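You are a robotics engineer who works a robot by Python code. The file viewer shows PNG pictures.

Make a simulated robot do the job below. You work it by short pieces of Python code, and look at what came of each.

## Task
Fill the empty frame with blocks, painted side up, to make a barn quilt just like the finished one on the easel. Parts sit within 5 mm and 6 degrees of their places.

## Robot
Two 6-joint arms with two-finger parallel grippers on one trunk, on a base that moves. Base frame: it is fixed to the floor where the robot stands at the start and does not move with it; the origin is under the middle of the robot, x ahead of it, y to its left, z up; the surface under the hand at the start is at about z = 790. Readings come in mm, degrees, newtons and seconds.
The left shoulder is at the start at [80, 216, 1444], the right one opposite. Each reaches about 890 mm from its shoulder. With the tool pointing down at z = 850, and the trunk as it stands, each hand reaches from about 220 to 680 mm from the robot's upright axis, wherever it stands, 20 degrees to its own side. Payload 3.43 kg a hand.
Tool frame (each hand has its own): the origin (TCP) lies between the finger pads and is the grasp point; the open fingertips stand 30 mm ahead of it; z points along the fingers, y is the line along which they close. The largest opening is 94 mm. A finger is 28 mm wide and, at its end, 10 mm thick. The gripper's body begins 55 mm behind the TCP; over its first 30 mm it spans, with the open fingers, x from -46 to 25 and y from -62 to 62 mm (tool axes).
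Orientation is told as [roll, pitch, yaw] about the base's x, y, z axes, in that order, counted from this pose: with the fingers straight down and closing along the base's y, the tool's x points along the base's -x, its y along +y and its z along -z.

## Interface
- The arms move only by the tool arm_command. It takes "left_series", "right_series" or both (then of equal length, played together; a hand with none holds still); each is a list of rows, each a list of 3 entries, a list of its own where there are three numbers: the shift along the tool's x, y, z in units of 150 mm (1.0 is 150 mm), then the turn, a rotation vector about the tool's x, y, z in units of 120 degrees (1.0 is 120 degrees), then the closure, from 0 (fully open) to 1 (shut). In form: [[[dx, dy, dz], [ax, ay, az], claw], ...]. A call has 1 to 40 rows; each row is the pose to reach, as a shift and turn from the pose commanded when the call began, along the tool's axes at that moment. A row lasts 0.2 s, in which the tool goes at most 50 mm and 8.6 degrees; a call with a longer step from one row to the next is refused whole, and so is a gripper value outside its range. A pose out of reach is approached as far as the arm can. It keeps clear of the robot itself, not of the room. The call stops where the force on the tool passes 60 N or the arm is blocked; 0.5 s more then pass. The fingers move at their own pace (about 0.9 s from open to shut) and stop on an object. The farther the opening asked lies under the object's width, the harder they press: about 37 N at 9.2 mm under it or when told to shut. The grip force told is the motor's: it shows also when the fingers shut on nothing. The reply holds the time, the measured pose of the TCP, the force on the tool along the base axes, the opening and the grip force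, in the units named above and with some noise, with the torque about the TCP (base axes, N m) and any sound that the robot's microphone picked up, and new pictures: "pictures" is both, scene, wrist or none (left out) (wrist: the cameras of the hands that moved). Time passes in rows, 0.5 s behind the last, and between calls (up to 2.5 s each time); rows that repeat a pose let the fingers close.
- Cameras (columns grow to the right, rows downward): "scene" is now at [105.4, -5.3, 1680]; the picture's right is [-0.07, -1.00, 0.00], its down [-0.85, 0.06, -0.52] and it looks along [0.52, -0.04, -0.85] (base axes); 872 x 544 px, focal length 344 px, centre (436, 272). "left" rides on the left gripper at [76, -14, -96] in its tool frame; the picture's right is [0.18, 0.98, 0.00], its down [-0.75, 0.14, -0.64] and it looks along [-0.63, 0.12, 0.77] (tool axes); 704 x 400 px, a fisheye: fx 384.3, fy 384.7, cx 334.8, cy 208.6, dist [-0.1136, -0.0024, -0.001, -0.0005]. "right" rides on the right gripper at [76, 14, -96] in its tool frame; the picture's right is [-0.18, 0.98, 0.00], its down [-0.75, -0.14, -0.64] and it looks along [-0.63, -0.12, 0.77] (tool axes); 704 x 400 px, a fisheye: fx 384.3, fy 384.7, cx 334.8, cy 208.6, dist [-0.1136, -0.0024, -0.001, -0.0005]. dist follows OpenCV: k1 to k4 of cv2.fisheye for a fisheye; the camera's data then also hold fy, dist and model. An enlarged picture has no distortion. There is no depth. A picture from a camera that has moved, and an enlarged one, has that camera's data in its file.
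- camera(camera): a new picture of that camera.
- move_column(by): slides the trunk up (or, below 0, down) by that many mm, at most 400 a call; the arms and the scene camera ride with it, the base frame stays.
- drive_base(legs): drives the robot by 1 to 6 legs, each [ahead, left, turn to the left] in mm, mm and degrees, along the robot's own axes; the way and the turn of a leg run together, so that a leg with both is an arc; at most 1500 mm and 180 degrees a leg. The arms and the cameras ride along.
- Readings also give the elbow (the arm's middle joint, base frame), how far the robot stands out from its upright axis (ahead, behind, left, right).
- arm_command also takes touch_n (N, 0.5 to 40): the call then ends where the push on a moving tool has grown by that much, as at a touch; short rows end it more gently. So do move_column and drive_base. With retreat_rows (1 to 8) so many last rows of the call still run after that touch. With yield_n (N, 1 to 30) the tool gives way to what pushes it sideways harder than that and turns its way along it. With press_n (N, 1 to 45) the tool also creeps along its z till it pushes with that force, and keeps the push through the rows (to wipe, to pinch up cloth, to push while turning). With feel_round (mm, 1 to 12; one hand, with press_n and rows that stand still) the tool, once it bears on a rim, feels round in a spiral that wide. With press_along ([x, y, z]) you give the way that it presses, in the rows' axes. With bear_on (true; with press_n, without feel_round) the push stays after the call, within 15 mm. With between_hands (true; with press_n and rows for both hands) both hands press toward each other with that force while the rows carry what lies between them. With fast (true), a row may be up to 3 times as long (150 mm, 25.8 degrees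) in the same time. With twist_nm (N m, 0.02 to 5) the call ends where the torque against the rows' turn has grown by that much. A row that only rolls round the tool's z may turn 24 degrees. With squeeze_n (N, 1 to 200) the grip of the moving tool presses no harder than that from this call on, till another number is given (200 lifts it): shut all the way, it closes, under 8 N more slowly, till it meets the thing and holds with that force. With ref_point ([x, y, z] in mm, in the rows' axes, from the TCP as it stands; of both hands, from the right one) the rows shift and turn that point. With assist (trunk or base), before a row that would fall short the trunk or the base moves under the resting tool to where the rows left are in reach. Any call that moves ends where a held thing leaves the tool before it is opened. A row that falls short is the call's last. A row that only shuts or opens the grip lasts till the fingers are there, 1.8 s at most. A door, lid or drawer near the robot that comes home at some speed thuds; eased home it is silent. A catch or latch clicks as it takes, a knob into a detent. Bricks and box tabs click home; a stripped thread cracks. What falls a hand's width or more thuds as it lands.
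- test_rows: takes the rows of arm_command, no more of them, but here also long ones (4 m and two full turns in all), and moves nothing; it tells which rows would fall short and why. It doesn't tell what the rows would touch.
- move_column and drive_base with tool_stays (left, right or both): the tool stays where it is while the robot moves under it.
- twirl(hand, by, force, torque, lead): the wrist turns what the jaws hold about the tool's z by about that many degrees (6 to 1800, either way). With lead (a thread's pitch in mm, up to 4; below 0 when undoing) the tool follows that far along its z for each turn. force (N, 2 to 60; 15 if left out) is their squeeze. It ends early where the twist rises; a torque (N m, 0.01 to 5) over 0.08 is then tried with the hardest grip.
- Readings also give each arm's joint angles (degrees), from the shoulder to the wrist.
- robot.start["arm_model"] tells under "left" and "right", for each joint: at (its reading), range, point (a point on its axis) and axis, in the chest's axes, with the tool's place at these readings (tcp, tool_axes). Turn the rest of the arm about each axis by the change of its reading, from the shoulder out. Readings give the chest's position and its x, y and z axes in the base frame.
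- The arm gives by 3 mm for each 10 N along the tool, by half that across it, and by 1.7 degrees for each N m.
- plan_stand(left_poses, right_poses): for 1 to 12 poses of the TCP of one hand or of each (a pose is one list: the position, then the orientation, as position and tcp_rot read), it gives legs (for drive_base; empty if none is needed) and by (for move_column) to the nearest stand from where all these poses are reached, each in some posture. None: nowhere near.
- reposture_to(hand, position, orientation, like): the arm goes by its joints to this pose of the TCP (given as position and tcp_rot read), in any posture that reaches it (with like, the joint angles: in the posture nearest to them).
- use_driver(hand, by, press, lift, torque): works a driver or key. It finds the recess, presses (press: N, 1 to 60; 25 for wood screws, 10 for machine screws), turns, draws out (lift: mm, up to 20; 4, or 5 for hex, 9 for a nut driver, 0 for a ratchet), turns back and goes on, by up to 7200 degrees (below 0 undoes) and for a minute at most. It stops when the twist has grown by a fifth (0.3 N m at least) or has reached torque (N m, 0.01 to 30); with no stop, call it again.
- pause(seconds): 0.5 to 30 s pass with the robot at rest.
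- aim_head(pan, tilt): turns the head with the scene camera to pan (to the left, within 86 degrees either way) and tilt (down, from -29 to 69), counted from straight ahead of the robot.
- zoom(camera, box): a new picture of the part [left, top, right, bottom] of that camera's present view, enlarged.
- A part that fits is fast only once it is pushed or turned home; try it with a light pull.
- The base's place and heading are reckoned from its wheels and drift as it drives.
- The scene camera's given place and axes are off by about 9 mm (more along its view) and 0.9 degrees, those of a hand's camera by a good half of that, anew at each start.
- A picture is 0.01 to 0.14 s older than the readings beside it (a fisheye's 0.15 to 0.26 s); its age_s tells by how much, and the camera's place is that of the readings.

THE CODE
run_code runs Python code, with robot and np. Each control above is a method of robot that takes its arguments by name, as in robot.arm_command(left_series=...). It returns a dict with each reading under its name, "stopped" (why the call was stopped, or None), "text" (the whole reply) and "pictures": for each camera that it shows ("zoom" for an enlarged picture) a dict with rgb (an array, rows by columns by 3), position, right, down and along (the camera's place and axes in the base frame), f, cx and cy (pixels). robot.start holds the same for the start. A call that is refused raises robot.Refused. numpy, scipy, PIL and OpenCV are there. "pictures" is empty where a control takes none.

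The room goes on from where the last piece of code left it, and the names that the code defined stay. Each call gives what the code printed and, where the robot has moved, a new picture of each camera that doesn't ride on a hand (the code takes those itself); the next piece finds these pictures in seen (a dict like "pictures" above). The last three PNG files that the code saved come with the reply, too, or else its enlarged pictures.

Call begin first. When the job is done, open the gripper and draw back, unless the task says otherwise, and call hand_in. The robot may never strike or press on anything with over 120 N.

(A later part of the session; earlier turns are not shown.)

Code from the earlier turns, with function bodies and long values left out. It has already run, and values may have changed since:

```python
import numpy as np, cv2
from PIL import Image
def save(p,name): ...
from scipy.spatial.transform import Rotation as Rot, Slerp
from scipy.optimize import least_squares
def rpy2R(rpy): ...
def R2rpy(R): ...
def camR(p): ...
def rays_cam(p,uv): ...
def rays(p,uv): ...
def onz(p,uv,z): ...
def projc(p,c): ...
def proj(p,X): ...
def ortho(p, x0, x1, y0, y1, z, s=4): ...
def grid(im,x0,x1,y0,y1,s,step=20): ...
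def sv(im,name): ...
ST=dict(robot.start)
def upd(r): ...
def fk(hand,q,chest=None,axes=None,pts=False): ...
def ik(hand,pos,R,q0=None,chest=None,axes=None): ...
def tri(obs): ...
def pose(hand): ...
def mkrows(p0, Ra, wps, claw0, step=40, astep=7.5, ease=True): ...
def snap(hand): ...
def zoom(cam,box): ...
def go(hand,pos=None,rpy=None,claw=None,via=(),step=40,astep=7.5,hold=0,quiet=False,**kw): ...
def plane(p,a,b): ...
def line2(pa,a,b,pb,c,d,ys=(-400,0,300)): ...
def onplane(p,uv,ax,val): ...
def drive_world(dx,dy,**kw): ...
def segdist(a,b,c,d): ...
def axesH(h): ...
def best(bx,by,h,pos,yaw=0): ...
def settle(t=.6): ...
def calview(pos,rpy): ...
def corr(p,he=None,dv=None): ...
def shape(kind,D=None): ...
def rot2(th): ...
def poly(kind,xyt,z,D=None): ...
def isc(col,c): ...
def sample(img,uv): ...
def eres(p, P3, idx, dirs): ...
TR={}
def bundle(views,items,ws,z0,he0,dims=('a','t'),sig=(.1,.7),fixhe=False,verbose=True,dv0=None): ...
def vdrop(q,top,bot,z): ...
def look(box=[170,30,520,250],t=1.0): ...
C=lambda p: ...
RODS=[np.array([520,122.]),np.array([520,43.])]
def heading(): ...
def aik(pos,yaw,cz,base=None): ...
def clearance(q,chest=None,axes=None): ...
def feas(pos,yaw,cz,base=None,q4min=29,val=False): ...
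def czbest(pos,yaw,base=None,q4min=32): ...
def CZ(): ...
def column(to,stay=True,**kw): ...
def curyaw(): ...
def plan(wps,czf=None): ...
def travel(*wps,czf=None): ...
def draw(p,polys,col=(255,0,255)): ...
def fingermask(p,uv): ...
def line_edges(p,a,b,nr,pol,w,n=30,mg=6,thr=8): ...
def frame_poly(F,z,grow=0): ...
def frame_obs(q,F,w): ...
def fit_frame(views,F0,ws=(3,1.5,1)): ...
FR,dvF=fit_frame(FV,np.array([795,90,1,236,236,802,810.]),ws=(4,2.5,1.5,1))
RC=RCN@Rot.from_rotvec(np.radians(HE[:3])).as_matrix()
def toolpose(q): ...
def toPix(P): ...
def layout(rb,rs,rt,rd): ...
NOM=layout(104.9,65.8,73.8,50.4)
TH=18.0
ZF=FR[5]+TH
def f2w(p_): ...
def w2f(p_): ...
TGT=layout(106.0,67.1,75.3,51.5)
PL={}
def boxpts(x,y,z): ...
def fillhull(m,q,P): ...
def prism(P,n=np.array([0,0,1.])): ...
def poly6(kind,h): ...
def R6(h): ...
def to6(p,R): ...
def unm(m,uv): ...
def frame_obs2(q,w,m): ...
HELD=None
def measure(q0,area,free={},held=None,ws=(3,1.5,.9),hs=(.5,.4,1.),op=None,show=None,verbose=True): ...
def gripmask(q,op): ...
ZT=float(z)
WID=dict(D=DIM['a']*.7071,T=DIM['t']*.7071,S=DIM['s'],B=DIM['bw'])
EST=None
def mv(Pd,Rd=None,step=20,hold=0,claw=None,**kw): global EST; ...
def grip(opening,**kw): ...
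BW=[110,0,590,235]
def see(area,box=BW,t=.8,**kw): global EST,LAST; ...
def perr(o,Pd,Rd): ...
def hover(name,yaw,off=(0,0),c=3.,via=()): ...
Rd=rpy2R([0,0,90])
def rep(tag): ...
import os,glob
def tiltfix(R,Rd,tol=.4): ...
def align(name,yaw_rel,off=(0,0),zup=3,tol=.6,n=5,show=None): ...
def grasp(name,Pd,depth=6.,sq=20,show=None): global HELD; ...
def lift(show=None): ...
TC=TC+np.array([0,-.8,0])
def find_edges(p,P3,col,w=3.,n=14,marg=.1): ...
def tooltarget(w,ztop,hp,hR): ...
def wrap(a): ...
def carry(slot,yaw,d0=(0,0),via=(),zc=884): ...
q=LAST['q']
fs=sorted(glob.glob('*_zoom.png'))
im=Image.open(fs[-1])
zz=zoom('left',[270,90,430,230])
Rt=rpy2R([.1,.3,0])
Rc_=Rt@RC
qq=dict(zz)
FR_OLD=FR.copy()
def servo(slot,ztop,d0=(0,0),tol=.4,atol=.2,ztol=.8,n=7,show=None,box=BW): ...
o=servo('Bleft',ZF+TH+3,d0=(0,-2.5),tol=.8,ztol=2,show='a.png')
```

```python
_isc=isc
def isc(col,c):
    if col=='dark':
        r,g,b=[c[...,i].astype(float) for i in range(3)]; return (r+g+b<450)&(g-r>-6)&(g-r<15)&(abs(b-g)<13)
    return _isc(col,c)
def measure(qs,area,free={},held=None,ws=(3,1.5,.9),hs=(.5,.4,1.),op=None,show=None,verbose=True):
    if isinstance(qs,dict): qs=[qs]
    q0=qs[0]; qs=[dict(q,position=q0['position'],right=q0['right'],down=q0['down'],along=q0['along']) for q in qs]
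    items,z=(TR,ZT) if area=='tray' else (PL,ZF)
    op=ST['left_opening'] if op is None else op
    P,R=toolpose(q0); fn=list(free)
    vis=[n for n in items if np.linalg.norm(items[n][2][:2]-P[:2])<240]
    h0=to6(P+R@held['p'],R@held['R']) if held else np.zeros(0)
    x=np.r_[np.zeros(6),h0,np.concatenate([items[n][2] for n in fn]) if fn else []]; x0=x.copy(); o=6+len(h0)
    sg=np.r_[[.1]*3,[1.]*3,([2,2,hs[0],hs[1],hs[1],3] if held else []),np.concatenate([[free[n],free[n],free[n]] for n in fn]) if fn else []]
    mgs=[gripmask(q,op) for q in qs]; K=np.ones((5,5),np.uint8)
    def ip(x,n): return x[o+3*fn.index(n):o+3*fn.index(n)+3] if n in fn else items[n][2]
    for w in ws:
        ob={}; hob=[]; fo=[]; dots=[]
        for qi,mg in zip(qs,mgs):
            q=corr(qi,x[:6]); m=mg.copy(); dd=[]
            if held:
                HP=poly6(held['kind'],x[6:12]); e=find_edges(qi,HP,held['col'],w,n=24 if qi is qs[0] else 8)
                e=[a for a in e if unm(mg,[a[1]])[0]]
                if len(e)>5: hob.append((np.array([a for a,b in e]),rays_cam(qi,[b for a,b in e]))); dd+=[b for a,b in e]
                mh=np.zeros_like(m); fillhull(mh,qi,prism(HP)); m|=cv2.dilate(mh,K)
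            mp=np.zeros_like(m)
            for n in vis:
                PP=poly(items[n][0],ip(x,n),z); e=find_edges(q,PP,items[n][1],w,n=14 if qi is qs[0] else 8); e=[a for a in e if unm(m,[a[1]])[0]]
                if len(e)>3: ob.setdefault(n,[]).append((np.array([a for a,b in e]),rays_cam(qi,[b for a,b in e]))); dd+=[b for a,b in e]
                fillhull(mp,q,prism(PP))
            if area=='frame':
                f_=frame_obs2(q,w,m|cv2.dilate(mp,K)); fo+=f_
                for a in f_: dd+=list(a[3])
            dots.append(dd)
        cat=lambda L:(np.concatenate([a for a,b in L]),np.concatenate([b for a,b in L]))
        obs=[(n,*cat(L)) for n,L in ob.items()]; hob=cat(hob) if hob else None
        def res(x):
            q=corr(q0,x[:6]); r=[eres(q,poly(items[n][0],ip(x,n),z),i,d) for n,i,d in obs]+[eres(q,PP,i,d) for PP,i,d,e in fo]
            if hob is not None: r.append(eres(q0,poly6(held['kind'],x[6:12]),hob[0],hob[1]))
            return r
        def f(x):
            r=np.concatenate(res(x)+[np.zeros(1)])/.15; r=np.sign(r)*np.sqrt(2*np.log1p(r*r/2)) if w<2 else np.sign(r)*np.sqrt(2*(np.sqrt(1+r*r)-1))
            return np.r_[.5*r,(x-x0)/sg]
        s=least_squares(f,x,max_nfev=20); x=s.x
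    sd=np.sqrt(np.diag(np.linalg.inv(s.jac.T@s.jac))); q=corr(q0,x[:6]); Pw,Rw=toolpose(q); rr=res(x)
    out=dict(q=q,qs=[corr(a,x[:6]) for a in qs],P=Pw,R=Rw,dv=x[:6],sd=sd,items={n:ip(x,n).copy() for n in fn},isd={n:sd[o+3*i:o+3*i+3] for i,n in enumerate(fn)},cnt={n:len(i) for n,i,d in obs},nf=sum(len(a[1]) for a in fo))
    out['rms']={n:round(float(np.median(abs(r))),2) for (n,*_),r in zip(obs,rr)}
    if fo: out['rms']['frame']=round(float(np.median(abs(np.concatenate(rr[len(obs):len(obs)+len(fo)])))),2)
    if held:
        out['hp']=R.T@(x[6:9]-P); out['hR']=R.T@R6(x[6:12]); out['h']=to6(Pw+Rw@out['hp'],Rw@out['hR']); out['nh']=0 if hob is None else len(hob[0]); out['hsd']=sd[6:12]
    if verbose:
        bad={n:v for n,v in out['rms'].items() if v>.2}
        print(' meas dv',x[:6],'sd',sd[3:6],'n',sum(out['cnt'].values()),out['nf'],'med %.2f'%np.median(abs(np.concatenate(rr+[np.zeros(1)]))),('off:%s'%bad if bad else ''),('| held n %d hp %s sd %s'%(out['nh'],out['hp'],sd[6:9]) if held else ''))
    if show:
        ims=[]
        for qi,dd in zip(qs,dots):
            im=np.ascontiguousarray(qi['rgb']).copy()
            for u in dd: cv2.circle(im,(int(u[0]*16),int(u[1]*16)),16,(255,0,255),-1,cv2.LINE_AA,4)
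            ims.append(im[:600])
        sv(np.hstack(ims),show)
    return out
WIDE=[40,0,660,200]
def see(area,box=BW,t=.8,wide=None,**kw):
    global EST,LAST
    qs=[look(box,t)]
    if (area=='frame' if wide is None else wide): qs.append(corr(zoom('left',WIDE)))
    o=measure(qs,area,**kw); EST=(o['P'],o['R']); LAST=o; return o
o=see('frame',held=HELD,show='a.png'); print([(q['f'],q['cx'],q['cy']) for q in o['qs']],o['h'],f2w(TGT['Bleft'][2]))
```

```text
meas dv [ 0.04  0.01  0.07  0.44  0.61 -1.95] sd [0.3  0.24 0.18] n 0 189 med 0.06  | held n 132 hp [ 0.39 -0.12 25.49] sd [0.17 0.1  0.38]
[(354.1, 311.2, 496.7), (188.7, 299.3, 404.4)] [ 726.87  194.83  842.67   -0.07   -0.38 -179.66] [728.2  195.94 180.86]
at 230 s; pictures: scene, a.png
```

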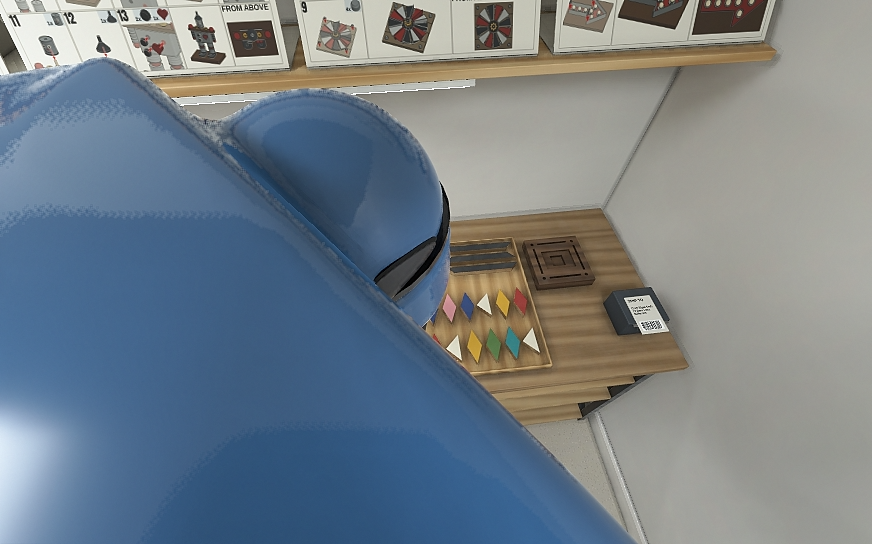

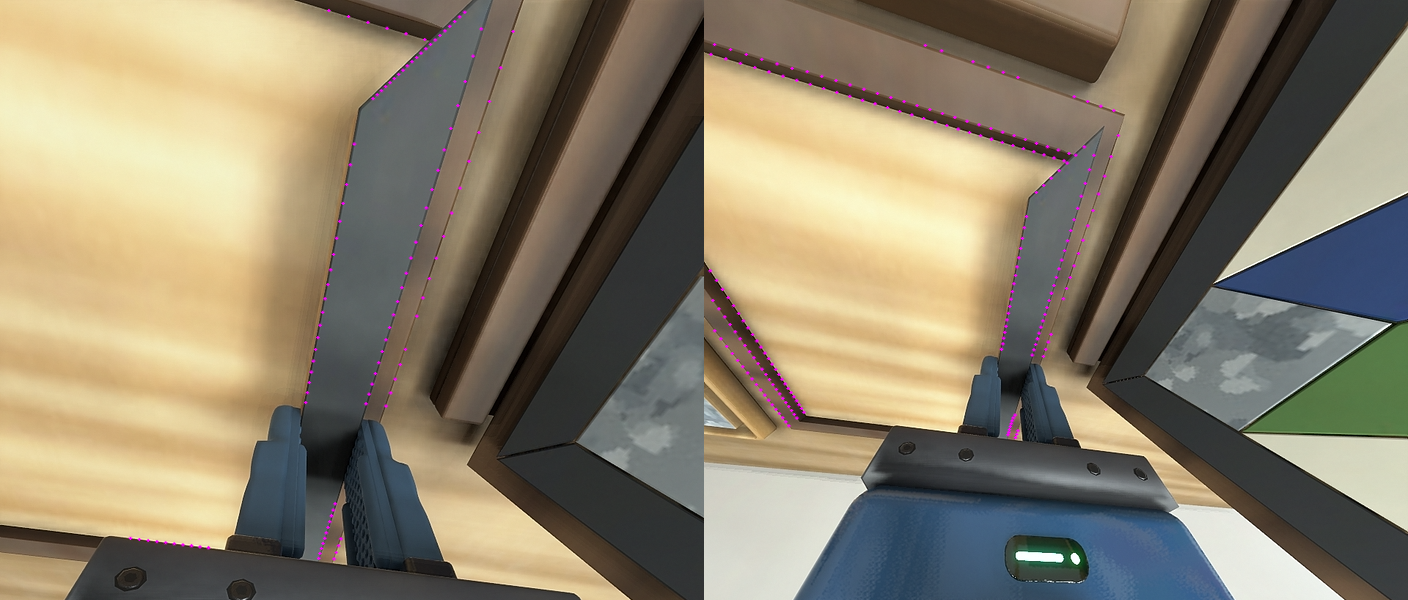

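```python
def servo(slot,ztop,d0=(0,0),tol=.4,atol=.2,ztol=.8,n=7,show=None,box=BW,first=None):
    w=f2w(TGT[slot][2]+np.r_[d0,0])
    for i in range(n):
        o=see('frame',held=HELD,show=show,verbose=False,box=box,hs=(.12,.3)); h=o['h']; e=np.r_[w[:2],ztop]-h[:3]; a=wrap(w[2]-h[5])
        print(' servo',e,'yaw %.2f'%a,'tilt',h[3:5],'n',o['nh'],sum(o['cnt'].values()),o['nf'],'sd',o['sd'][3:6],'slip',o['hp']-HELD['p'],{k:v for k,v in o['rms'].items() if v>.2})
        if o['nh']<15: raise RuntimeError('held block not seen')
        if o['nf']+sum(o['cnt'].values())<70 or np.abs(o['dv'][3:]).max()>3.5: raise RuntimeError('frame not where mapped')
        if np.hypot(*e[:2])<tol and abs(a)<atol and abs(e[2])<ztol and np.hypot(*h[3:5])<.8: return o
        if i==n-1: break
        Pd,Rd=tooltarget(w,ztop,o['hp'],o['hR']); Rd=tiltfix(o['R'],Rd,.6); Pd=np.r_[w[:2],ztop]-Rd@o['hp']
        if abs(e[2])<ztol*.7: Pd[2]=o['P'][2]
        r=mv(Pd,Rd,step=4,touch_n=5)
        if r['stopped']: raise RuntimeError('touch in servo')
    print(' (not converged)'); return o
def lower(ztop):
    h=LAST['h']; r=mv(EST[0]+[0,0,ztop-h[2]],step=2.5,touch_n=4)
    if r['stopped']: raise RuntimeError('touched while lowering')
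def report(n):
    f=w2f(PL[n][2]); sym={'S':90,'D':180}.get(n[0],360); da=lambda a:(a+sym/2)%sym-sym/2
    return '%s vs aim %s %.2f deg | vs nominal %.1f mm'%(n,(f[:2]-TGT[n][2][:2]).round(2),da(f[2]-TGT[n][2][2]),np.linalg.norm(f[:2]-NOM[n][2][:2]))
def release(slot,show=None,extra=5):
    global HELD
    h=LAST['h']; k,col=HELD['kind'],HELD['col']
    r=grip(WID[k]+extra); print(' open',r['left_opening'],[l for l in r['text'].split('\n') if 'sound' in l or 'heard' in l])
    PL[slot]=[k,col,np.r_[h[:2],h[5]]]; HELD=None
    mv(EST[0]+[0,0,8],step=4); mv(EST[0]+[0,0,24],step=12,claw=.1)
    settle(.5); o=see('frame',free={slot:2.},show=show); PL[slot][2]=o['items'][slot]; print(report(slot),'n',o['cnt'].get(slot),'sd',o['isd'][slot],'rms',o['rms'].get(slot))
HELD['p'][2]=24.2
o=servo('Bleft',ZF+14,d0=(0,-2.5),tol=.8,ztol=2)
lower(ZF+2.5)
o=servo('Bleft',ZF+1.2,tol=.45,atol=.15,show='a.png')
```

```text
servo [  1.1   -1.09 -10.28] yaw 0.56 tilt [-0.03 -0.43] n 132 0 188 sd [0.3  0.24 0.18] slip [ 0.21 -0.43  0.1 ] {}
 servo [0.79 0.68 0.45] yaw 0.07 tilt [-0.03 -0.39] n 133 0 146 sd [0.31 0.25 0.18] slip [ 0.2  -0.41  0.1 ] {}
 servo [-0.24 -0.19  0.93] yaw -0.44 tilt [-0.05 -0.43] n 133 0 147 sd [0.31 0.26 0.18] slip [ 0.21 -0.41  0.1 ] {}
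 servo [-0.35 -0.25  0.59] yaw 0.05 tilt [-0.11 -0.36] n 133 0 149 sd [0.31 0.25 0.18] slip [ 0.2  -0.41  0.1 ] {}
 servo [-0.37  2.67 -1.02] yaw -0.06 tilt [ 0.01 -0.06] n 133 0 123 sd [0.33 0.28 0.19] slip [ 0.21 -0.13  0.05] {}
 servo [-0.13  0.26 -0.93] yaw 0.07 tilt [-0.06 -0.43] n 134 0 122 sd [0.32 0.29 0.19] slip [ 0.21 -0.41  0.1 ] {}
 servo [-0.43 -0.25 -0.15] yaw 0.28 tilt [-0.16 -0.37] n 134 0 121 sd [0.32 0.29 0.19] slip [ 0.2  -0.41  0.1 ] {}
 servo [-0.48  0.07  0.37] yaw 0.04 tilt [-0.22 -0.56] n 134 0 118 sd [0.32 0.29 0.19] slip [ 0.2  -0.42  0.1 ] {}
 servo [0.1  0.51 0.49] yaw -0.09 tilt [ 0.29 -0.18] n 134 0 117 sd [0.32 0.29 0.19] slip [ 0.2 -0.4  0.1] {}
 servo [ 0.58 -0.08  1.06] yaw 0.14 tilt [ 0.16 -0.18] n 134 0 117 sd [0.32 0.29 0.19] slip [ 0.18 -0.4   0.1 ] {}
 servo [0.67 0.15 0.27] yaw 0.02 tilt [0.15 0.02] n 134 0 117 sd [0.32 0.29 0.19] slip [ 0.17 -0.41  0.1 ] {}
 (not converged)
at 246 s; pictures: scene, a.png
```

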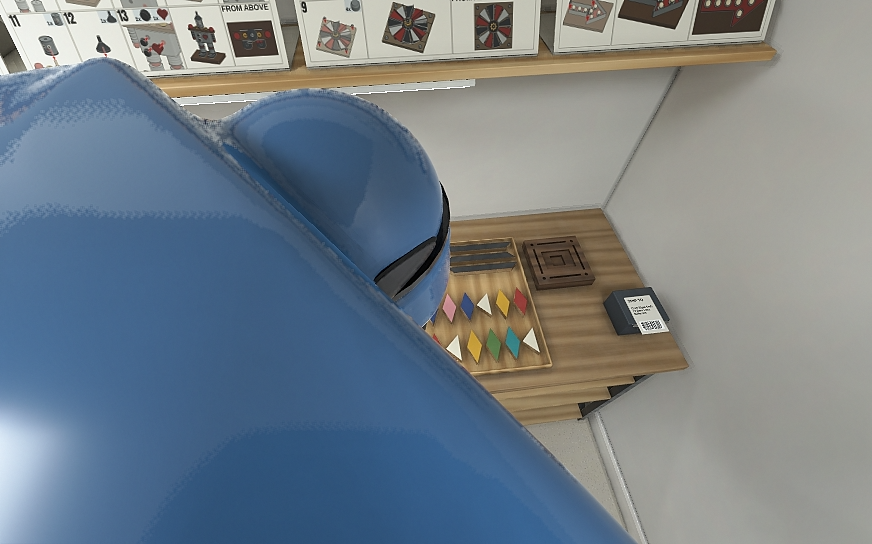

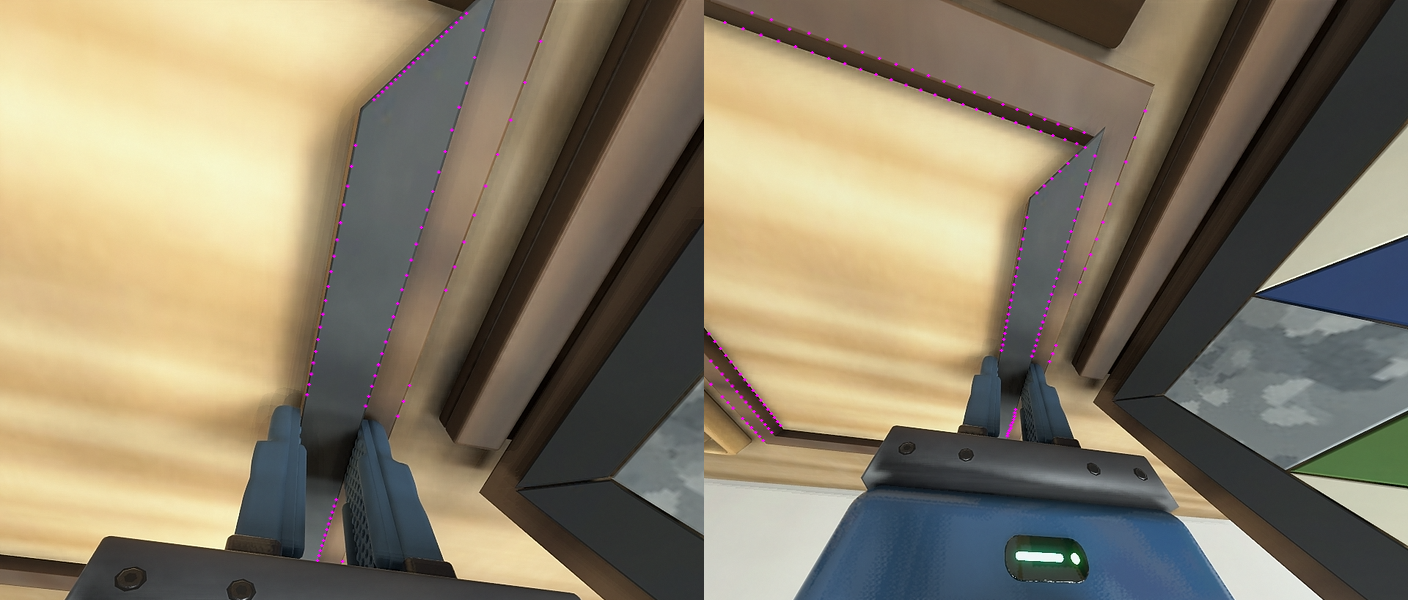

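```python
def servo(slot,ztop,d0=(0,0),tol=.4,atol=.2,ztol=.8,n=8,show=None,box=BW,quiet=True):
    w=f2w(TGT[slot][2]+np.r_[d0,0])
    for i in range(n):
        o=see('frame',held=HELD,show=show,verbose=False,box=box,hs=(.12,.3)); h=o['h']; e=np.r_[w[:2],ztop]-h[:3]; a=wrap(w[2]-h[5])
        ok=np.hypot(*e[:2])<tol*(1+.06*i) and abs(a)<atol and abs(e[2])<ztol and np.hypot(*h[3:5])<.9
        if ok or i==n-1 or not quiet: print(' servo',i,e,'yaw %.2f'%a,'tilt',h[3:5],'n',o['nh'],sum(o['cnt'].values()),o['nf'],'sd',o['sd'][3:6],'slip',o['hp']-HELD['p'],{k:v for k,v in o['rms'].items() if v>.2})
        if o['nh']<15: raise RuntimeError('held block not seen')
        if o['nf']+sum(o['cnt'].values())<70 or np.abs(o['dv'][3:]).max()>3.5: raise RuntimeError('frame not where mapped')
        if ok: return o
        if i==n-1: break
        g=lambda v,lim: v*(1 if np.linalg.norm(v)>lim else .55)
        rv=np.degrees(Rot.from_matrix(tooltarget(w,ztop,o['hp'],o['hR'])[1]@o['R'].T).as_rotvec())
        rv[:2]=0 if np.hypot(*rv[:2])<.6 else rv[:2]*.7
        rv[2]=0 if abs(rv[2])<atol*.5 else g(rv[2],.7)
        Rd=Rot.from_rotvec(np.radians(rv)).as_matrix()@o['R']
        d=np.r_[g(e[:2],1.3),0 if abs(e[2])<ztol*.6 else g(e[2],1.5)]
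        r=mv(h[:3]+d-Rd@o['hp'],Rd,step=4,touch_n=5)
        if r['stopped']: raise RuntimeError('touch in servo')
    print(' (not converged)'); return o
o=servo('Bleft',ZF+1.2,tol=.4,atol=.15,quiet=False)
release('Bleft',show='a.png')
```

```text
servo 0 [0.6  0.15 0.2 ] yaw 0.01 tilt [0.16 0.01] n 134 0 119 sd [0.32 0.29 0.19] slip [ 0.17 -0.4   0.1 ] {}
 servo 1 [-0.65 -0.02  0.26] yaw 0.12 tilt [0.19 0.01] n 134 0 117 sd [0.32 0.3  0.19] slip [ 0.17 -0.4   0.1 ] {}
 servo 2 [-0.18 -0.26 -0.33] yaw 0.24 tilt [ 0.18 -0.08] n 134 0 119 sd [0.32 0.29 0.19] slip [ 0.17 -0.41  0.1 ] {}
 servo 3 [-0.21 -0.04  0.02] yaw 0.08 tilt [ 0.21 -0.1 ] n 134 0 120 sd [0.32 0.29 0.19] slip [ 0.17 -0.39  0.1 ] {}
 open 27.4 []
 meas dv [ 0.08  0.06  0.13 -0.1   0.62 -0.57] sd [0.17 0.22 0.1 ] n 238 250 med 0.13 off:{'Bleft': 0.34} 
Bleft vs aim [ 0.82 -0.02] -0.02 deg | vs nominal 1.4 mm n 238 sd [0.12 0.07 0.04] rms 0.34
at 255 s; pictures: scene, a.png
```

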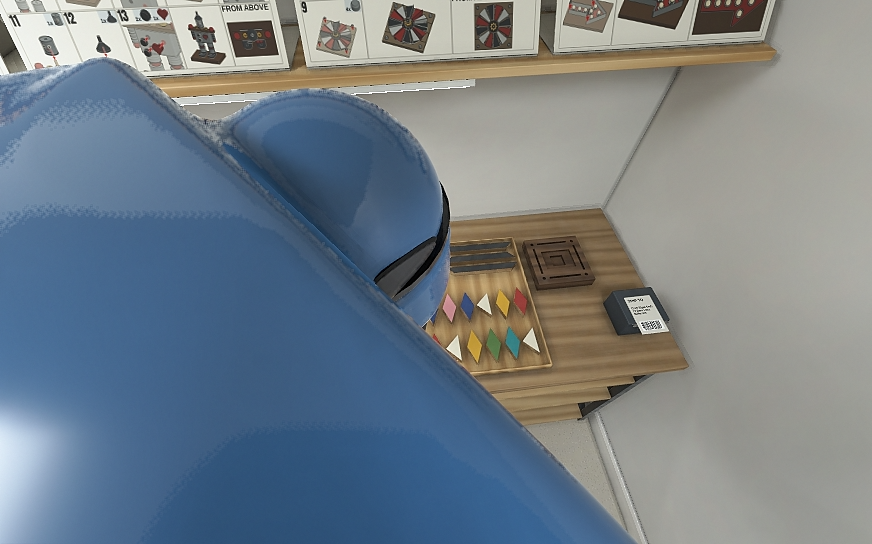

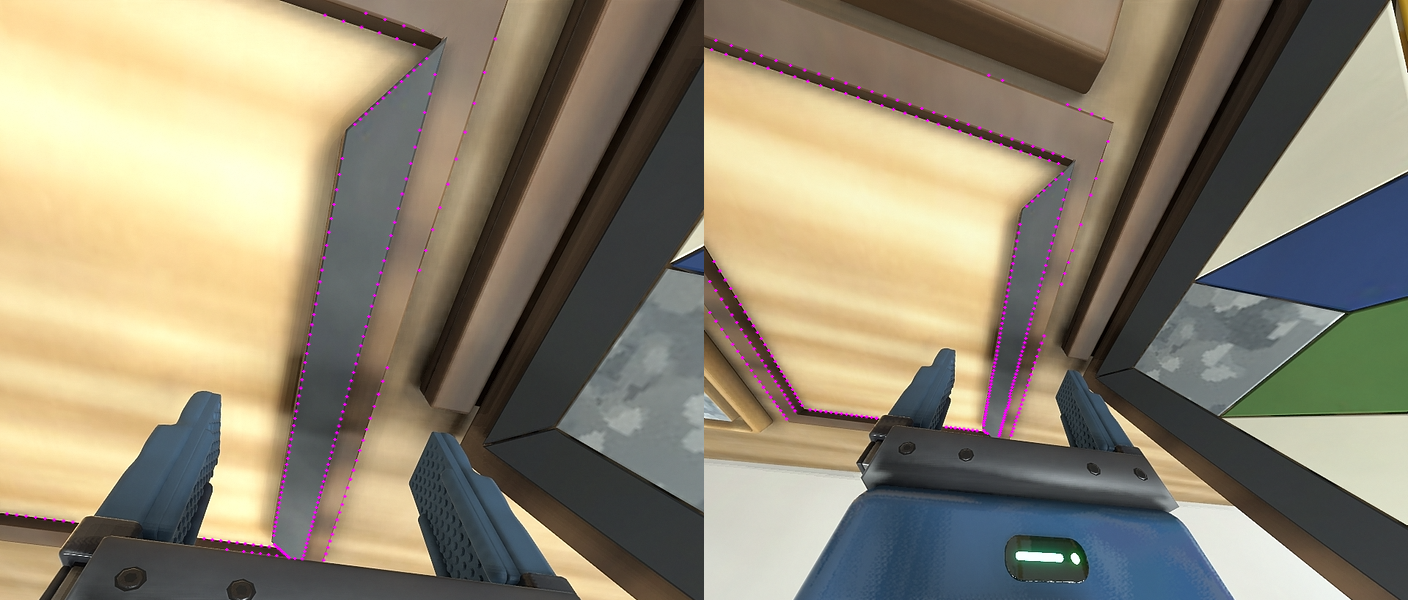

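```python
cz=czbest([868,91,835],0,q4min=30); print(cz,[round(feas([x,91,835],0,cz,val=True)) for x in (826,845,868)])
travel([740,120,886,1],[826,91.3,886,1],[826,91.3,860,1],czf=cz); grip(90)
o=see('frame',free={'Bleft':1}); Rd=rpy2R([0,0,FR[2]]); mv([826,91.3,845],Rd,step=4,touch_n=4)
o=see('frame',free={'Bleft':1}); print(o['P']); r=mv([826,91.3,835.5],step=2,touch_n=4)
o=see('frame',free={'Bleft':1},show='a.png'); print(o['P'])
for i in range(2):
    r=mv(EST[0]+np.r_[rot2(FR[2])@[7,0],0],step=2,touch_n=9); print(r['left_position'],r['left_force'],r['stopped'])
    if r['stopped']: break
q=look(BW); print('near floor corner etc'); sv(draw(q,[frame_poly(FR,FR[6]),poly('B',PL['Bleft'][2],ZF)],(0,255,0)),'b.png')
```

```text
1338 [10, 24, 61]
Traceback (most recent call last):
  File "code48", line 3, in <module>
    travel([740,120,886,1],[826,91.3,886,1],[826,91.3,860,1],czf=cz); grip(90)
    ~~~~~~^^^^^^^^^^^^^^^^^^^^^^^^^^^^^^^^^^^^^^^^^^^^^^^^^^^^^^^^^^
  File "code26", line 69, in travel
    steps=plan(wps,czf)
  File "code26", line 65, in plan
    if not all(F(i,k) for k in np.linspace(cz,czf,6)[1:]): raise RuntimeError('final column not feasible %s'%[feas(S[i][:3],S[i][3],k,val=True) for k in np.linspace(cz,czf,6)])
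                                                           ^^^^^^^^^^^^^^^^^^^^^^^^^^^^^^^^^^^^^^^^^^^^^^^^^^^^^^^^^^^^^^^^^^^^^^^^^^^^^^^^^^^^^^^^^^^^^^^^^^^^^^^^^^^^^^^^^^^^^
RuntimeError: final column not feasible [np.float64(31.944657317868646), np.float64(26.689733808902332), np.float64(21.85314538584298), np.float64(17.468872749264335), np.float64(13.582744662347068), np.float64(10.244867591039252)]
at 255 s; pictures: none, as the robot has not moved
```

```python
cz=czbest([842,88,835],0,q4min=30); print(cz,[round(feas([x,88,835],0,cz,val=True)) for x in (826,842)])
travel([740,120,886,1],[826,88,886,1],[826,88,860,1],czf=cz); grip(90)
o=see('frame',free={'Bleft':1}); Rd=rpy2R([0,0,FR[2]]); mv([826,88,845],Rd,step=4,touch_n=4)
o=see('frame',free={'Bleft':1}); print(o['P']); r=mv([826,88,835.5],step=2,touch_n=4)
o=see('frame',free={'Bleft':1},show='a.png'); print(o['P'])
for i in range(2):
    r=mv(EST[0]+np.r_[rot2(FR[2])@[7,0],0],step=2,touch_n=9); print(r['left_position'],r['left_force'],r['stopped'])
    if r['stopped']: break
q=look(WIDE); sv(draw(q,[frame_poly(FR,FR[6])[[0,1]],frame_poly(FR,FR[6])[[0,1]]+[6,0,0]],(0,255,0)),'b.png')
```

```text
1386 [45, 72]
at [826.4, 86.8, 858.5] [0.2, 0.2, 1.0] cz 1384.1 clear 40
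 meas dv [ 0.    0.13  0.13 -0.24 -0.97 -1.2 ] sd [0.26 0.19 0.1 ] n 150 278 med 0.05  
 meas dv [ 0.    0.1   0.12  0.1  -0.57 -0.68] sd [0.26 0.19 0.1 ] n 133 248 med 0.04  
[825.39  87.43 844.96]
 meas dv [-0.03  0.1   0.09  1.53 -1.75 -1.61] sd [0.25 0.18 0.1 ] n 121 230 med 0.05  
[826.86  87.55 835.27]
[834.6, 87.1, 833.7] [-1.3, -0.2, -0.3] None
[839.8, 87.6, 834.2] [-3.8, -0.2, 2.3] None
at 270 s; pictures: scene, a.png, b.png
```

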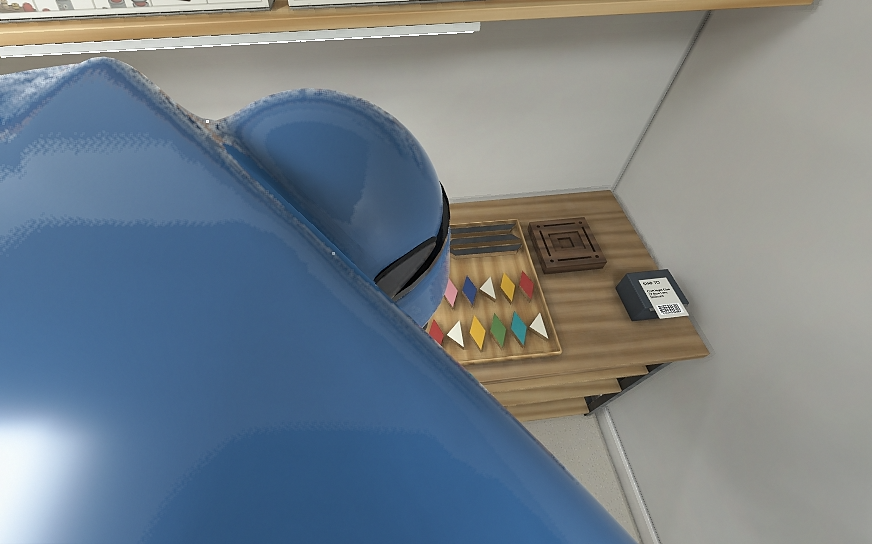

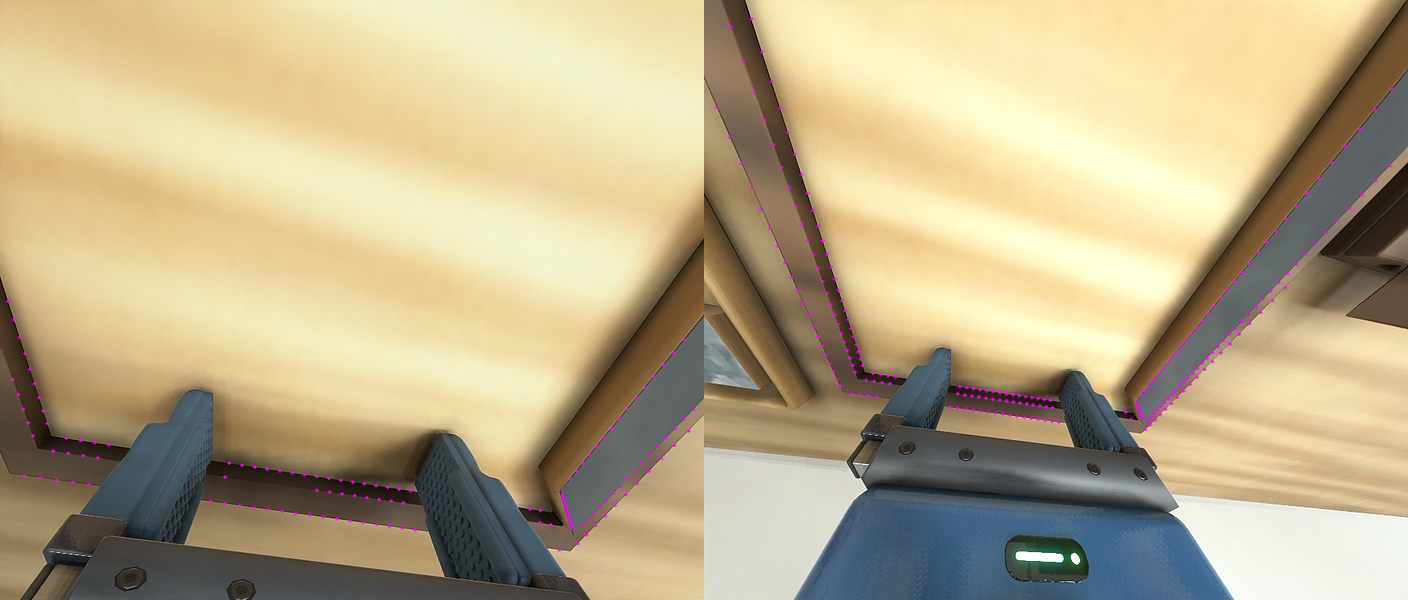

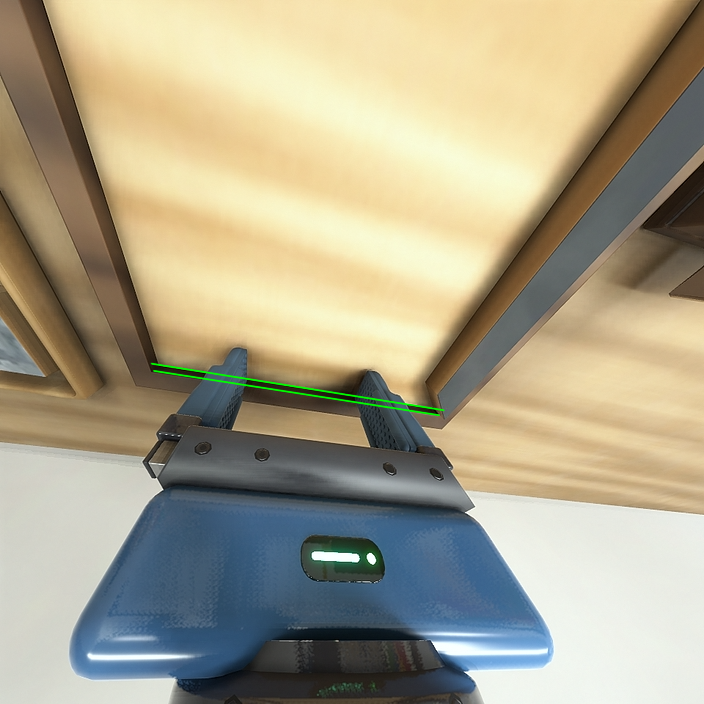

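```python
def shift_map(dx,dy,dth=0,about=None):
    c=FR[:2].copy() if about is None else np.array(about)
    FR[:2]=rot2(dth)@(FR[:2]-c)+c+[dx,dy]; FR[2]+=dth
    for n in PL: p_=PL[n][2]; PL[n][2]=np.r_[rot2(dth)@(p_[:2]-c)+c+[dx,dy],p_[2]+dth]
def remap(**kw):
    global EST
    qs=[look(BW),corr(zoom('left',WIDE))]; P0,R0_=toolpose(qs[0])
    for it in range(3):
        o=measure(qs,'frame',ws=(6,3,1.2) if it==0 else (2.5,1),verbose=it==2,**kw); d=P0-o['P']; a=np.degrees(Rot.from_matrix(R0_@o['R'].T).as_rotvec())[2]
        if it<2: shift_map(d[0],d[1],a,about=o['P'][:2])
    EST=(o['P'],o['R']); print('frame',FR[:3]); return o
mv(EST[0]+[-2,0,0]); mv(EST[0]+[0,0,16],step=8); shift_map(7,0); o=remap()
cz=czbest([867,88,835],0,q4min=30); print(cz,[round(feas([x,88,z_],0,cz,val=True)) for x,z_ in ((838,851),(838,835),(867,835))])
cz2=1360; print([round(feas([x,88,z_],0,cz2,val=True)) for x,z_ in ((838,851),(838,835),(853,835))])
for czk,xe in ((1360,853),(cz,866.5)):
    column(czk); o=see('frame',verbose=False); xs=FR[0]+118-14-3
    mv([xs,88,845],tiltfix(o['R'],rpy2R([0,0,FR[2]])),step=4,touch_n=4); o=see('frame',verbose=False); mv([xs,88,835.5],step=2,touch_n=4)
    r=mv([xe,88.3,835.5],step=2,touch_n=10); print(r['left_position'],r['left_force'],r['stopped'])
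    mv(EST[0]+[-2,0,0]); mv(EST[0]+[0,0,16],step=8); shift_map(xe-xs-3.5,0); o=remap(show='a.png')
print('from start',FR[:3]-FR_OLD[:3])
```

```text
meas dv [ 0.06  0.11  0.09 -0.25 -0.18  0.38] sd [0.2  0.12 0.09] n 131 258 med 0.07  
frame [737.9   90.66   0.92]
1342 [20, 22, 66]
[35, 38, 62]
[851.0, 86.7, 836.4] [-4.4, -0.1, 1.0] None
 meas dv [ 0.08  0.07  0.06 -0.15  0.37 -0.22] sd [0.2  0.12 0.09] n 132 263 med 0.08  
frame [747.4   89.85   1.05]
  STOP: stopped in row 6 (left hand): the force on the tool changed by as much as was asked; the c [855.3, 88.3, 834.5] [-1.2, -0.6, 0.1]
[855.3, 88.3, 834.5] [-1.2, -0.6, 0.1] stopped in row 6 (left hand): the force on the tool changed by as much as was asked; the commanded pose now lies on the row's line, as far along as the tool got
 meas dv [ 0.18  0.1   0.09 -0.23  0.01  0.46] sd [0.23 0.13 0.1 ] n 119 181 med 0.07  
frame [766.    89.94   1.15]
from start [-29.29  -0.02   0.29]
at 290 s; pictures: scene, a.png
```

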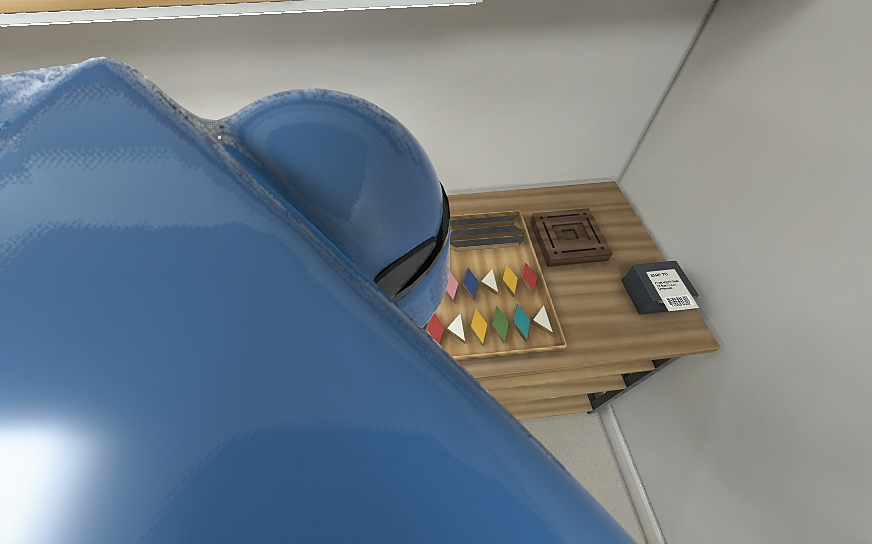

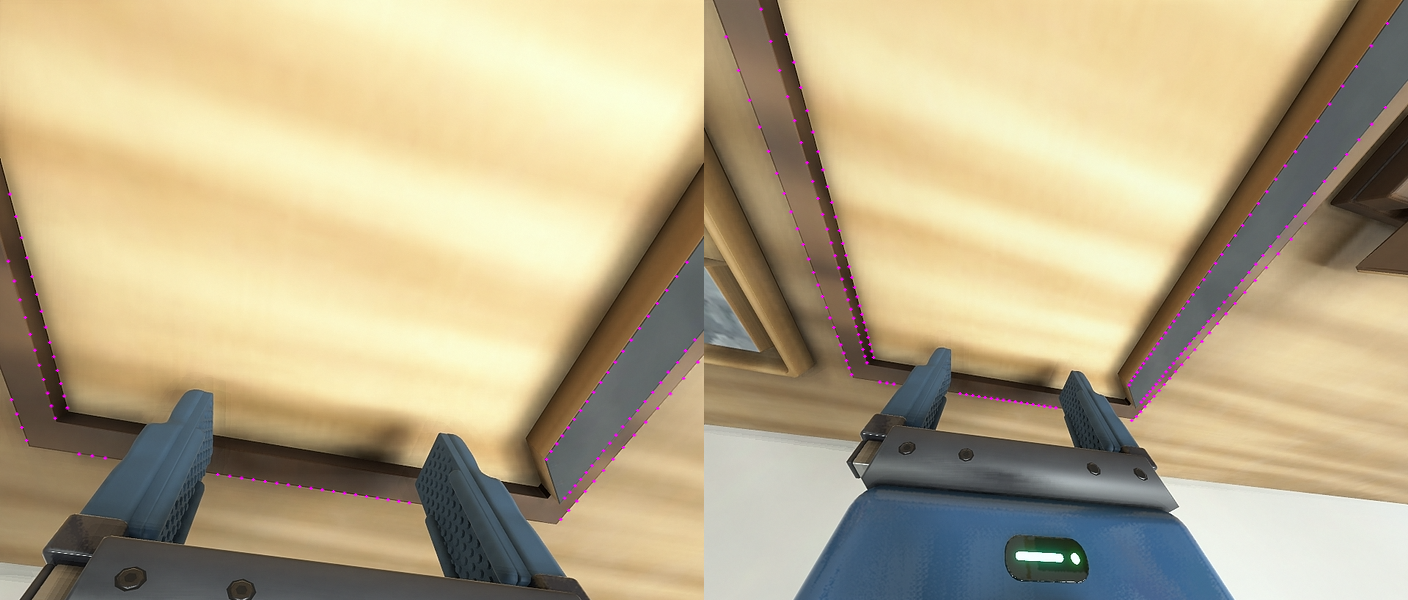

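```python
shift_map(751.5-FR[0],0); o=remap(show='a.png'); print('from start',FR[:3]-FR_OLD[:3]); print(o['P'],ST['left_joint angles'],CZ())
```

```text
meas dv [ 0.15  0.05  0.04 -0.12  0.08  0.31] sd [0.2  0.12 0.09] n 136 263 med 0.08  
frame [750.57  89.51   1.1 ]
from start [-44.72  -0.44   0.24]
[851.28  88.3  851.73] [84.3, 42.8, 0.0, 45.6, 0.0, -88.4, -16.9] 1342.4
at 291 s; pictures: scene, a.png
```

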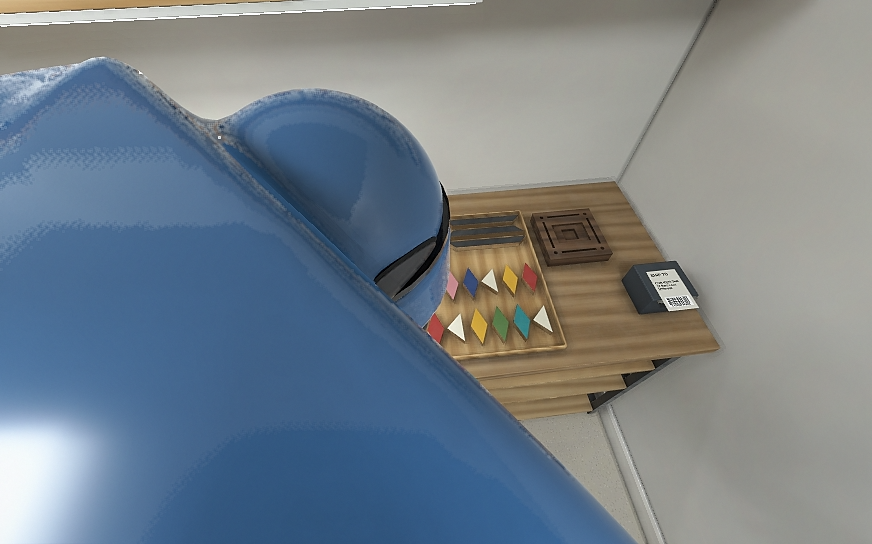

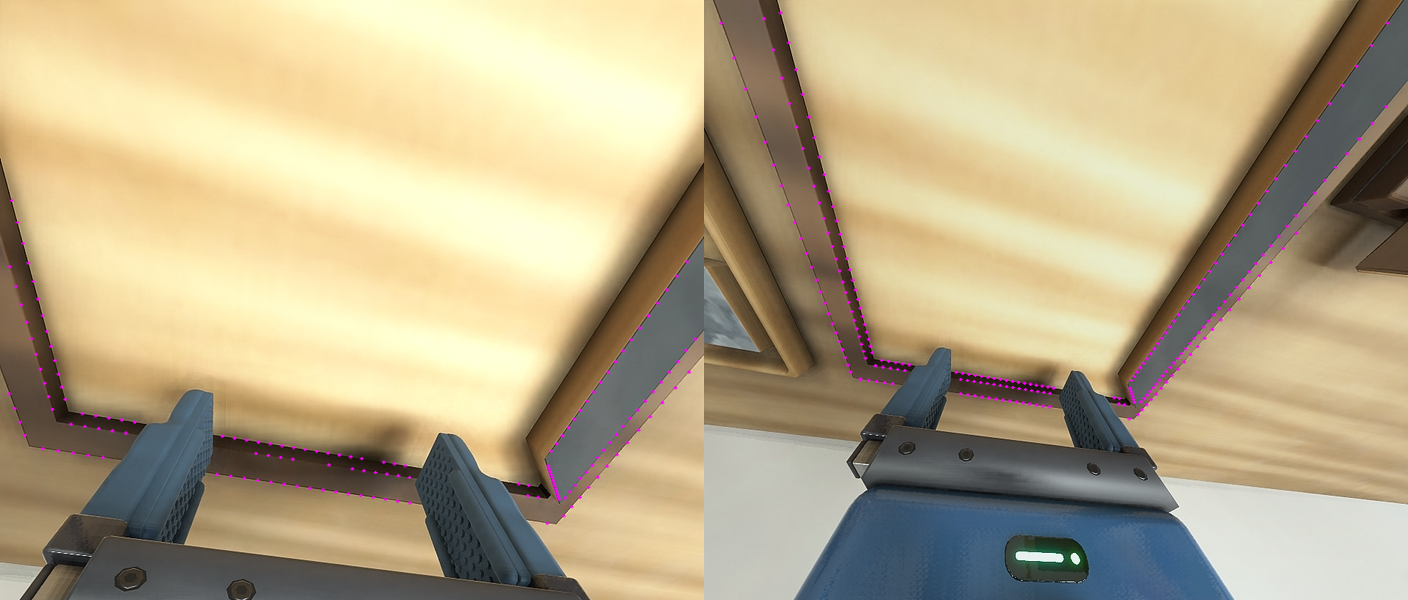

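```python
xs=FR[0]+118-14-3
mv([xs,88,845],tiltfix(o['R'],rpy2R([0,0,FR[2]])),step=4,touch_n=4); o=see('frame',verbose=False); mv([xs,88,835.5],step=2,touch_n=4)
x0=ST['left_position'][0]
r=mv([867,88.3,837],step=2,touch_n=12); print(r['left_position'],r['left_force'],r['stopped']); moved=r['left_position'][0]-x0
mv(EST[0]+[-2,0,0]); mv(EST[0]+[0,0,16],step=8); shift_map(moved-3,0); o=remap(show='a.png')
print('from start',FR[:3]-FR_OLD[:3])
def table(base):
    out={}
    for n in TGT:
        w=f2w(TGT[n][2]); cz=czbest([*w[:2],845],0,base,q4min=32)
        out[n]=None if cz is None else (cz,min(round(feas([*w[:2],zz],0,cz,base,val=True)) for zz in (845,870)))
    return out
for base in ((62,-109,-66.1),(20,-109,-66.1),(62,-180,-66.1),(30,-160,-66.1)):
    print(base,table(base),[czbest([*TR[n][2][:2],836],0,base) for n in ('b3','b2','s3')])
```

```text
[866.3, 87.4, 834.8] [-4.4, 0.9, 0.8] None
 meas dv [ 0.29 -0.01 -0.02  0.02  0.84 -0.23] sd [0.2  0.12 0.09] n 135 264 med 0.07  
frame [763.17  91.23   0.66]
from start [-32.12   1.28  -0.2 ]
(62, -109, -66.1) {'Bfar': (1342, 54), 'Tfar': (1394, 63), 'Bleft': (1434, 51), 'Tleft': (1454, 50), 'Bnear': (1506, 3), 'Tnear': (1506, 19), 'Bright': (1506, 85), 'Tright': (1506, 76), 'SFL': (1366, 46), 'SFR': (1434, 86), 'SNL': (1506, 38), 'SNR': (1506, 40), 'D0': (1426, 60), 'D1': (1446, 53), 'D2': (1490, 50), 'D3': (1506, 38), 'D4': (1506, 37), 'D5': (1506, 58), 'D6': (1486, 73), 'D7': (1446, 72)} [1282, 1366, 1406]
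(20, -109, -66.1) {'Bfar': (1238, 18), 'Tfar': (1318, 34), 'Bleft': (1374, 29), 'Tleft': (1398, 30), 'Bnear': (1506, 9), 'Tnear': (1506, 30), 'Bright': (1474, 79), 'Tright': (1470, 68), 'SFL': (1278, 4), 'SFR': (1366, 63), 'SNL': (1486, 43), 'SNR': (1506, 45), 'D0': (1358, 33), 'D1': (1390, 33), 'D2': (1442, 31), 'D3': (1490, 45), 'D4': (1506, 54), 'D5': (1486, 60), 'D6': (1434, 56), 'D7': (1382, 48)} [1138, 1286, 1330]
(62, -180, -66.1) {'Bfar': (1282, 60), 'Tfar': (1346, 68), 'Bleft': (1366, 29), 'Tleft': (1398, 38), 'Bnear': (1506, 19), 'Tnear': (1506, 39), 'Bright': (1506, 113), 'Tright': (1494, 97), 'SFL': (1294, 34), 'SFR': (1406, 100), 'SNL': (1482, 44), 'SNR': (1506, 61), 'D0': (1378, 61), 'D1': (1394, 47), 'D2': (1446, 43), 'D3': (1494, 57), 'D4': (1506, 63), 'D5': (1502, 85), 'D6': (1458, 84), 'D7': (1406, 77)} [1342, 1410, 1418]
(30, -160, -66.1) {'Bfar': (1210, 33), 'Tfar': (1298, 45), 'Bleft': (1338, 15), 'Tleft': (1370, 23), 'Bnear': (1506, 18), 'Tnear': (1506, 42), 'Bright': (1474, 96), 'Tright': (1466, 82), 'SFL': (1242, 7), 'SFR': (1362, 80), 'SNL': (1462, 33), 'SNR': (1506, 58), 'D0': (1338, 40), 'D1': (1366, 33), 'D2': (1422, 30), 'D3': (1474, 45), 'D4': (1494, 59), 'D5': (1478, 70), 'D6': (1426, 67), 'D7': (1370, 59)} [1254, 1350, 1362]
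at 298 s; pictures: scene, a.png
```

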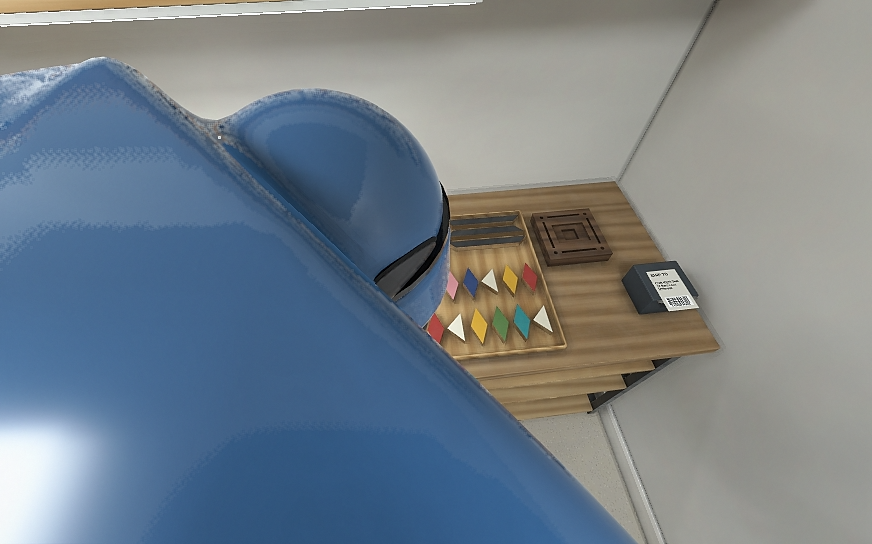

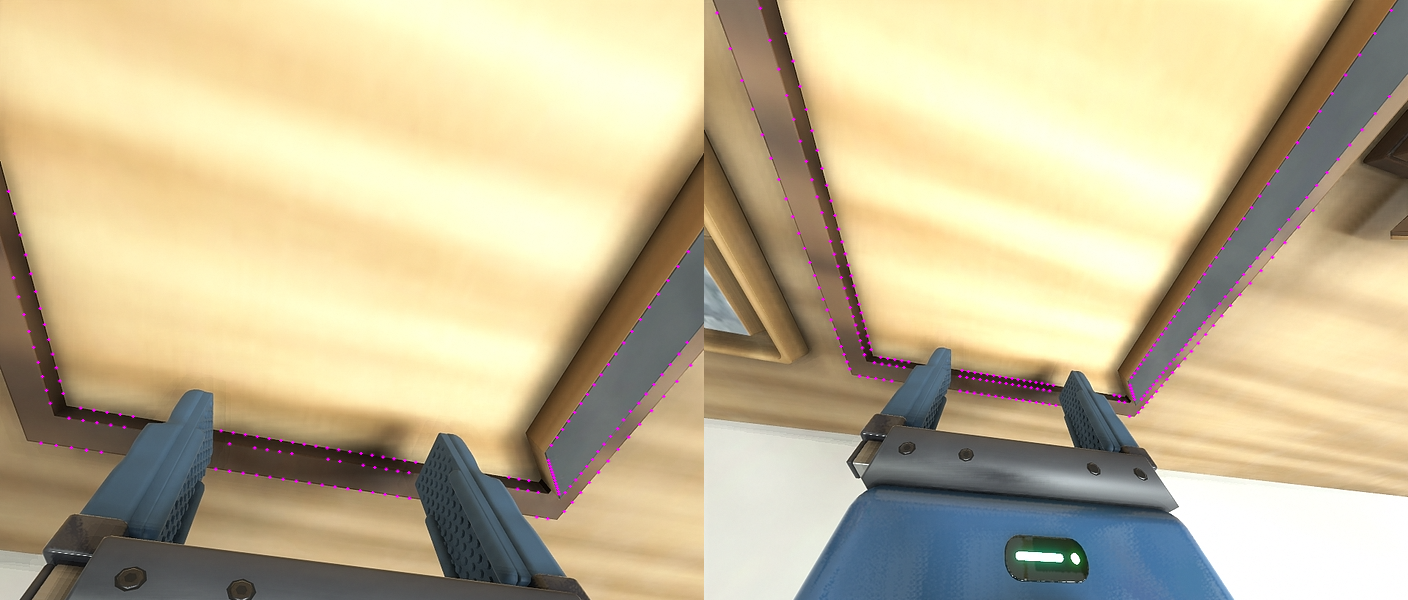

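```python
mv(EST[0]+[0,0,30],step=15)
travel([800,-100,890,0],[770,-200,890,0],czf=1420)
r=drive_world(-3,-66,touch_n=10); print(ST['chest position'],heading())
def remap_tray(**kw):
    global EST
    qs=[look(BW),corr(zoom('left',WIDE))]; P0,R0_=toolpose(qs[0]); tot=np.zeros(3)
    for it in range(3):
        o=measure(qs,'tray',ws=(6,3,1.2) if it==0 else (2.5,1),verbose=it==2,**kw); d=P0-o['P']; a=np.degrees(Rot.from_matrix(R0_@o['R'].T).as_rotvec())[2]
        if it<2:
            c=o['P'][:2]; tot+=[d[0],d[1],a]
            for n in TR: p_=TR[n][2]; TR[n][2]=np.r_[rot2(a)@(p_[:2]-c)+c+d[:2],p_[2]+a]
            shift_map(d[0],d[1],a,about=c)
            for i in range(2): RODS[i]=rot2(a)@(RODS[i]-c)+c+d[:2]
    EST=(o['P'],o['R']); print('drift',tot,RODS); return o
o=remap_tray(show='a.png')
print(table(None))
```

```text
at [770.8, -198.5, 890.5] [-0.3, -0.2, -0.4] cz 1419.1 clear 138
None [57.4, -174.5, -66.1] [766.3, -261.3, 889.8] [-0.5, -0.1, -0.3]
[58.1, -173.7, 1416.8] -66.17247220259866
 meas dv [ 0.04 -0.05 -0.04  0.12  0.04  0.05] sd [0.06 0.07 0.05] n 1144 0 med 0.10  
drift [ 0.84  0.94 -0.03] [array([521.01, 123.05]), array([520.98,  44.05])]
{'Bfar': (1274, 56), 'Tfar': (1342, 66), 'Bleft': (1362, 26), 'Tleft': (1394, 35), 'Bnear': (1506, 18), 'Tnear': (1506, 39), 'Bright': (1498, 108), 'Tright': (1490, 94), 'SFL': (1286, 28), 'SFR': (1398, 96), 'SNL': (1478, 40), 'SNR': (1506, 60), 'D0': (1374, 58), 'D1': (1390, 44), 'D2': (1442, 40), 'D3': (1490, 54), 'D4': (1506, 63), 'D5': (1498, 82), 'D6': (1454, 81), 'D7': (1402, 74)}
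at 307 s; pictures: scene, a.png
```

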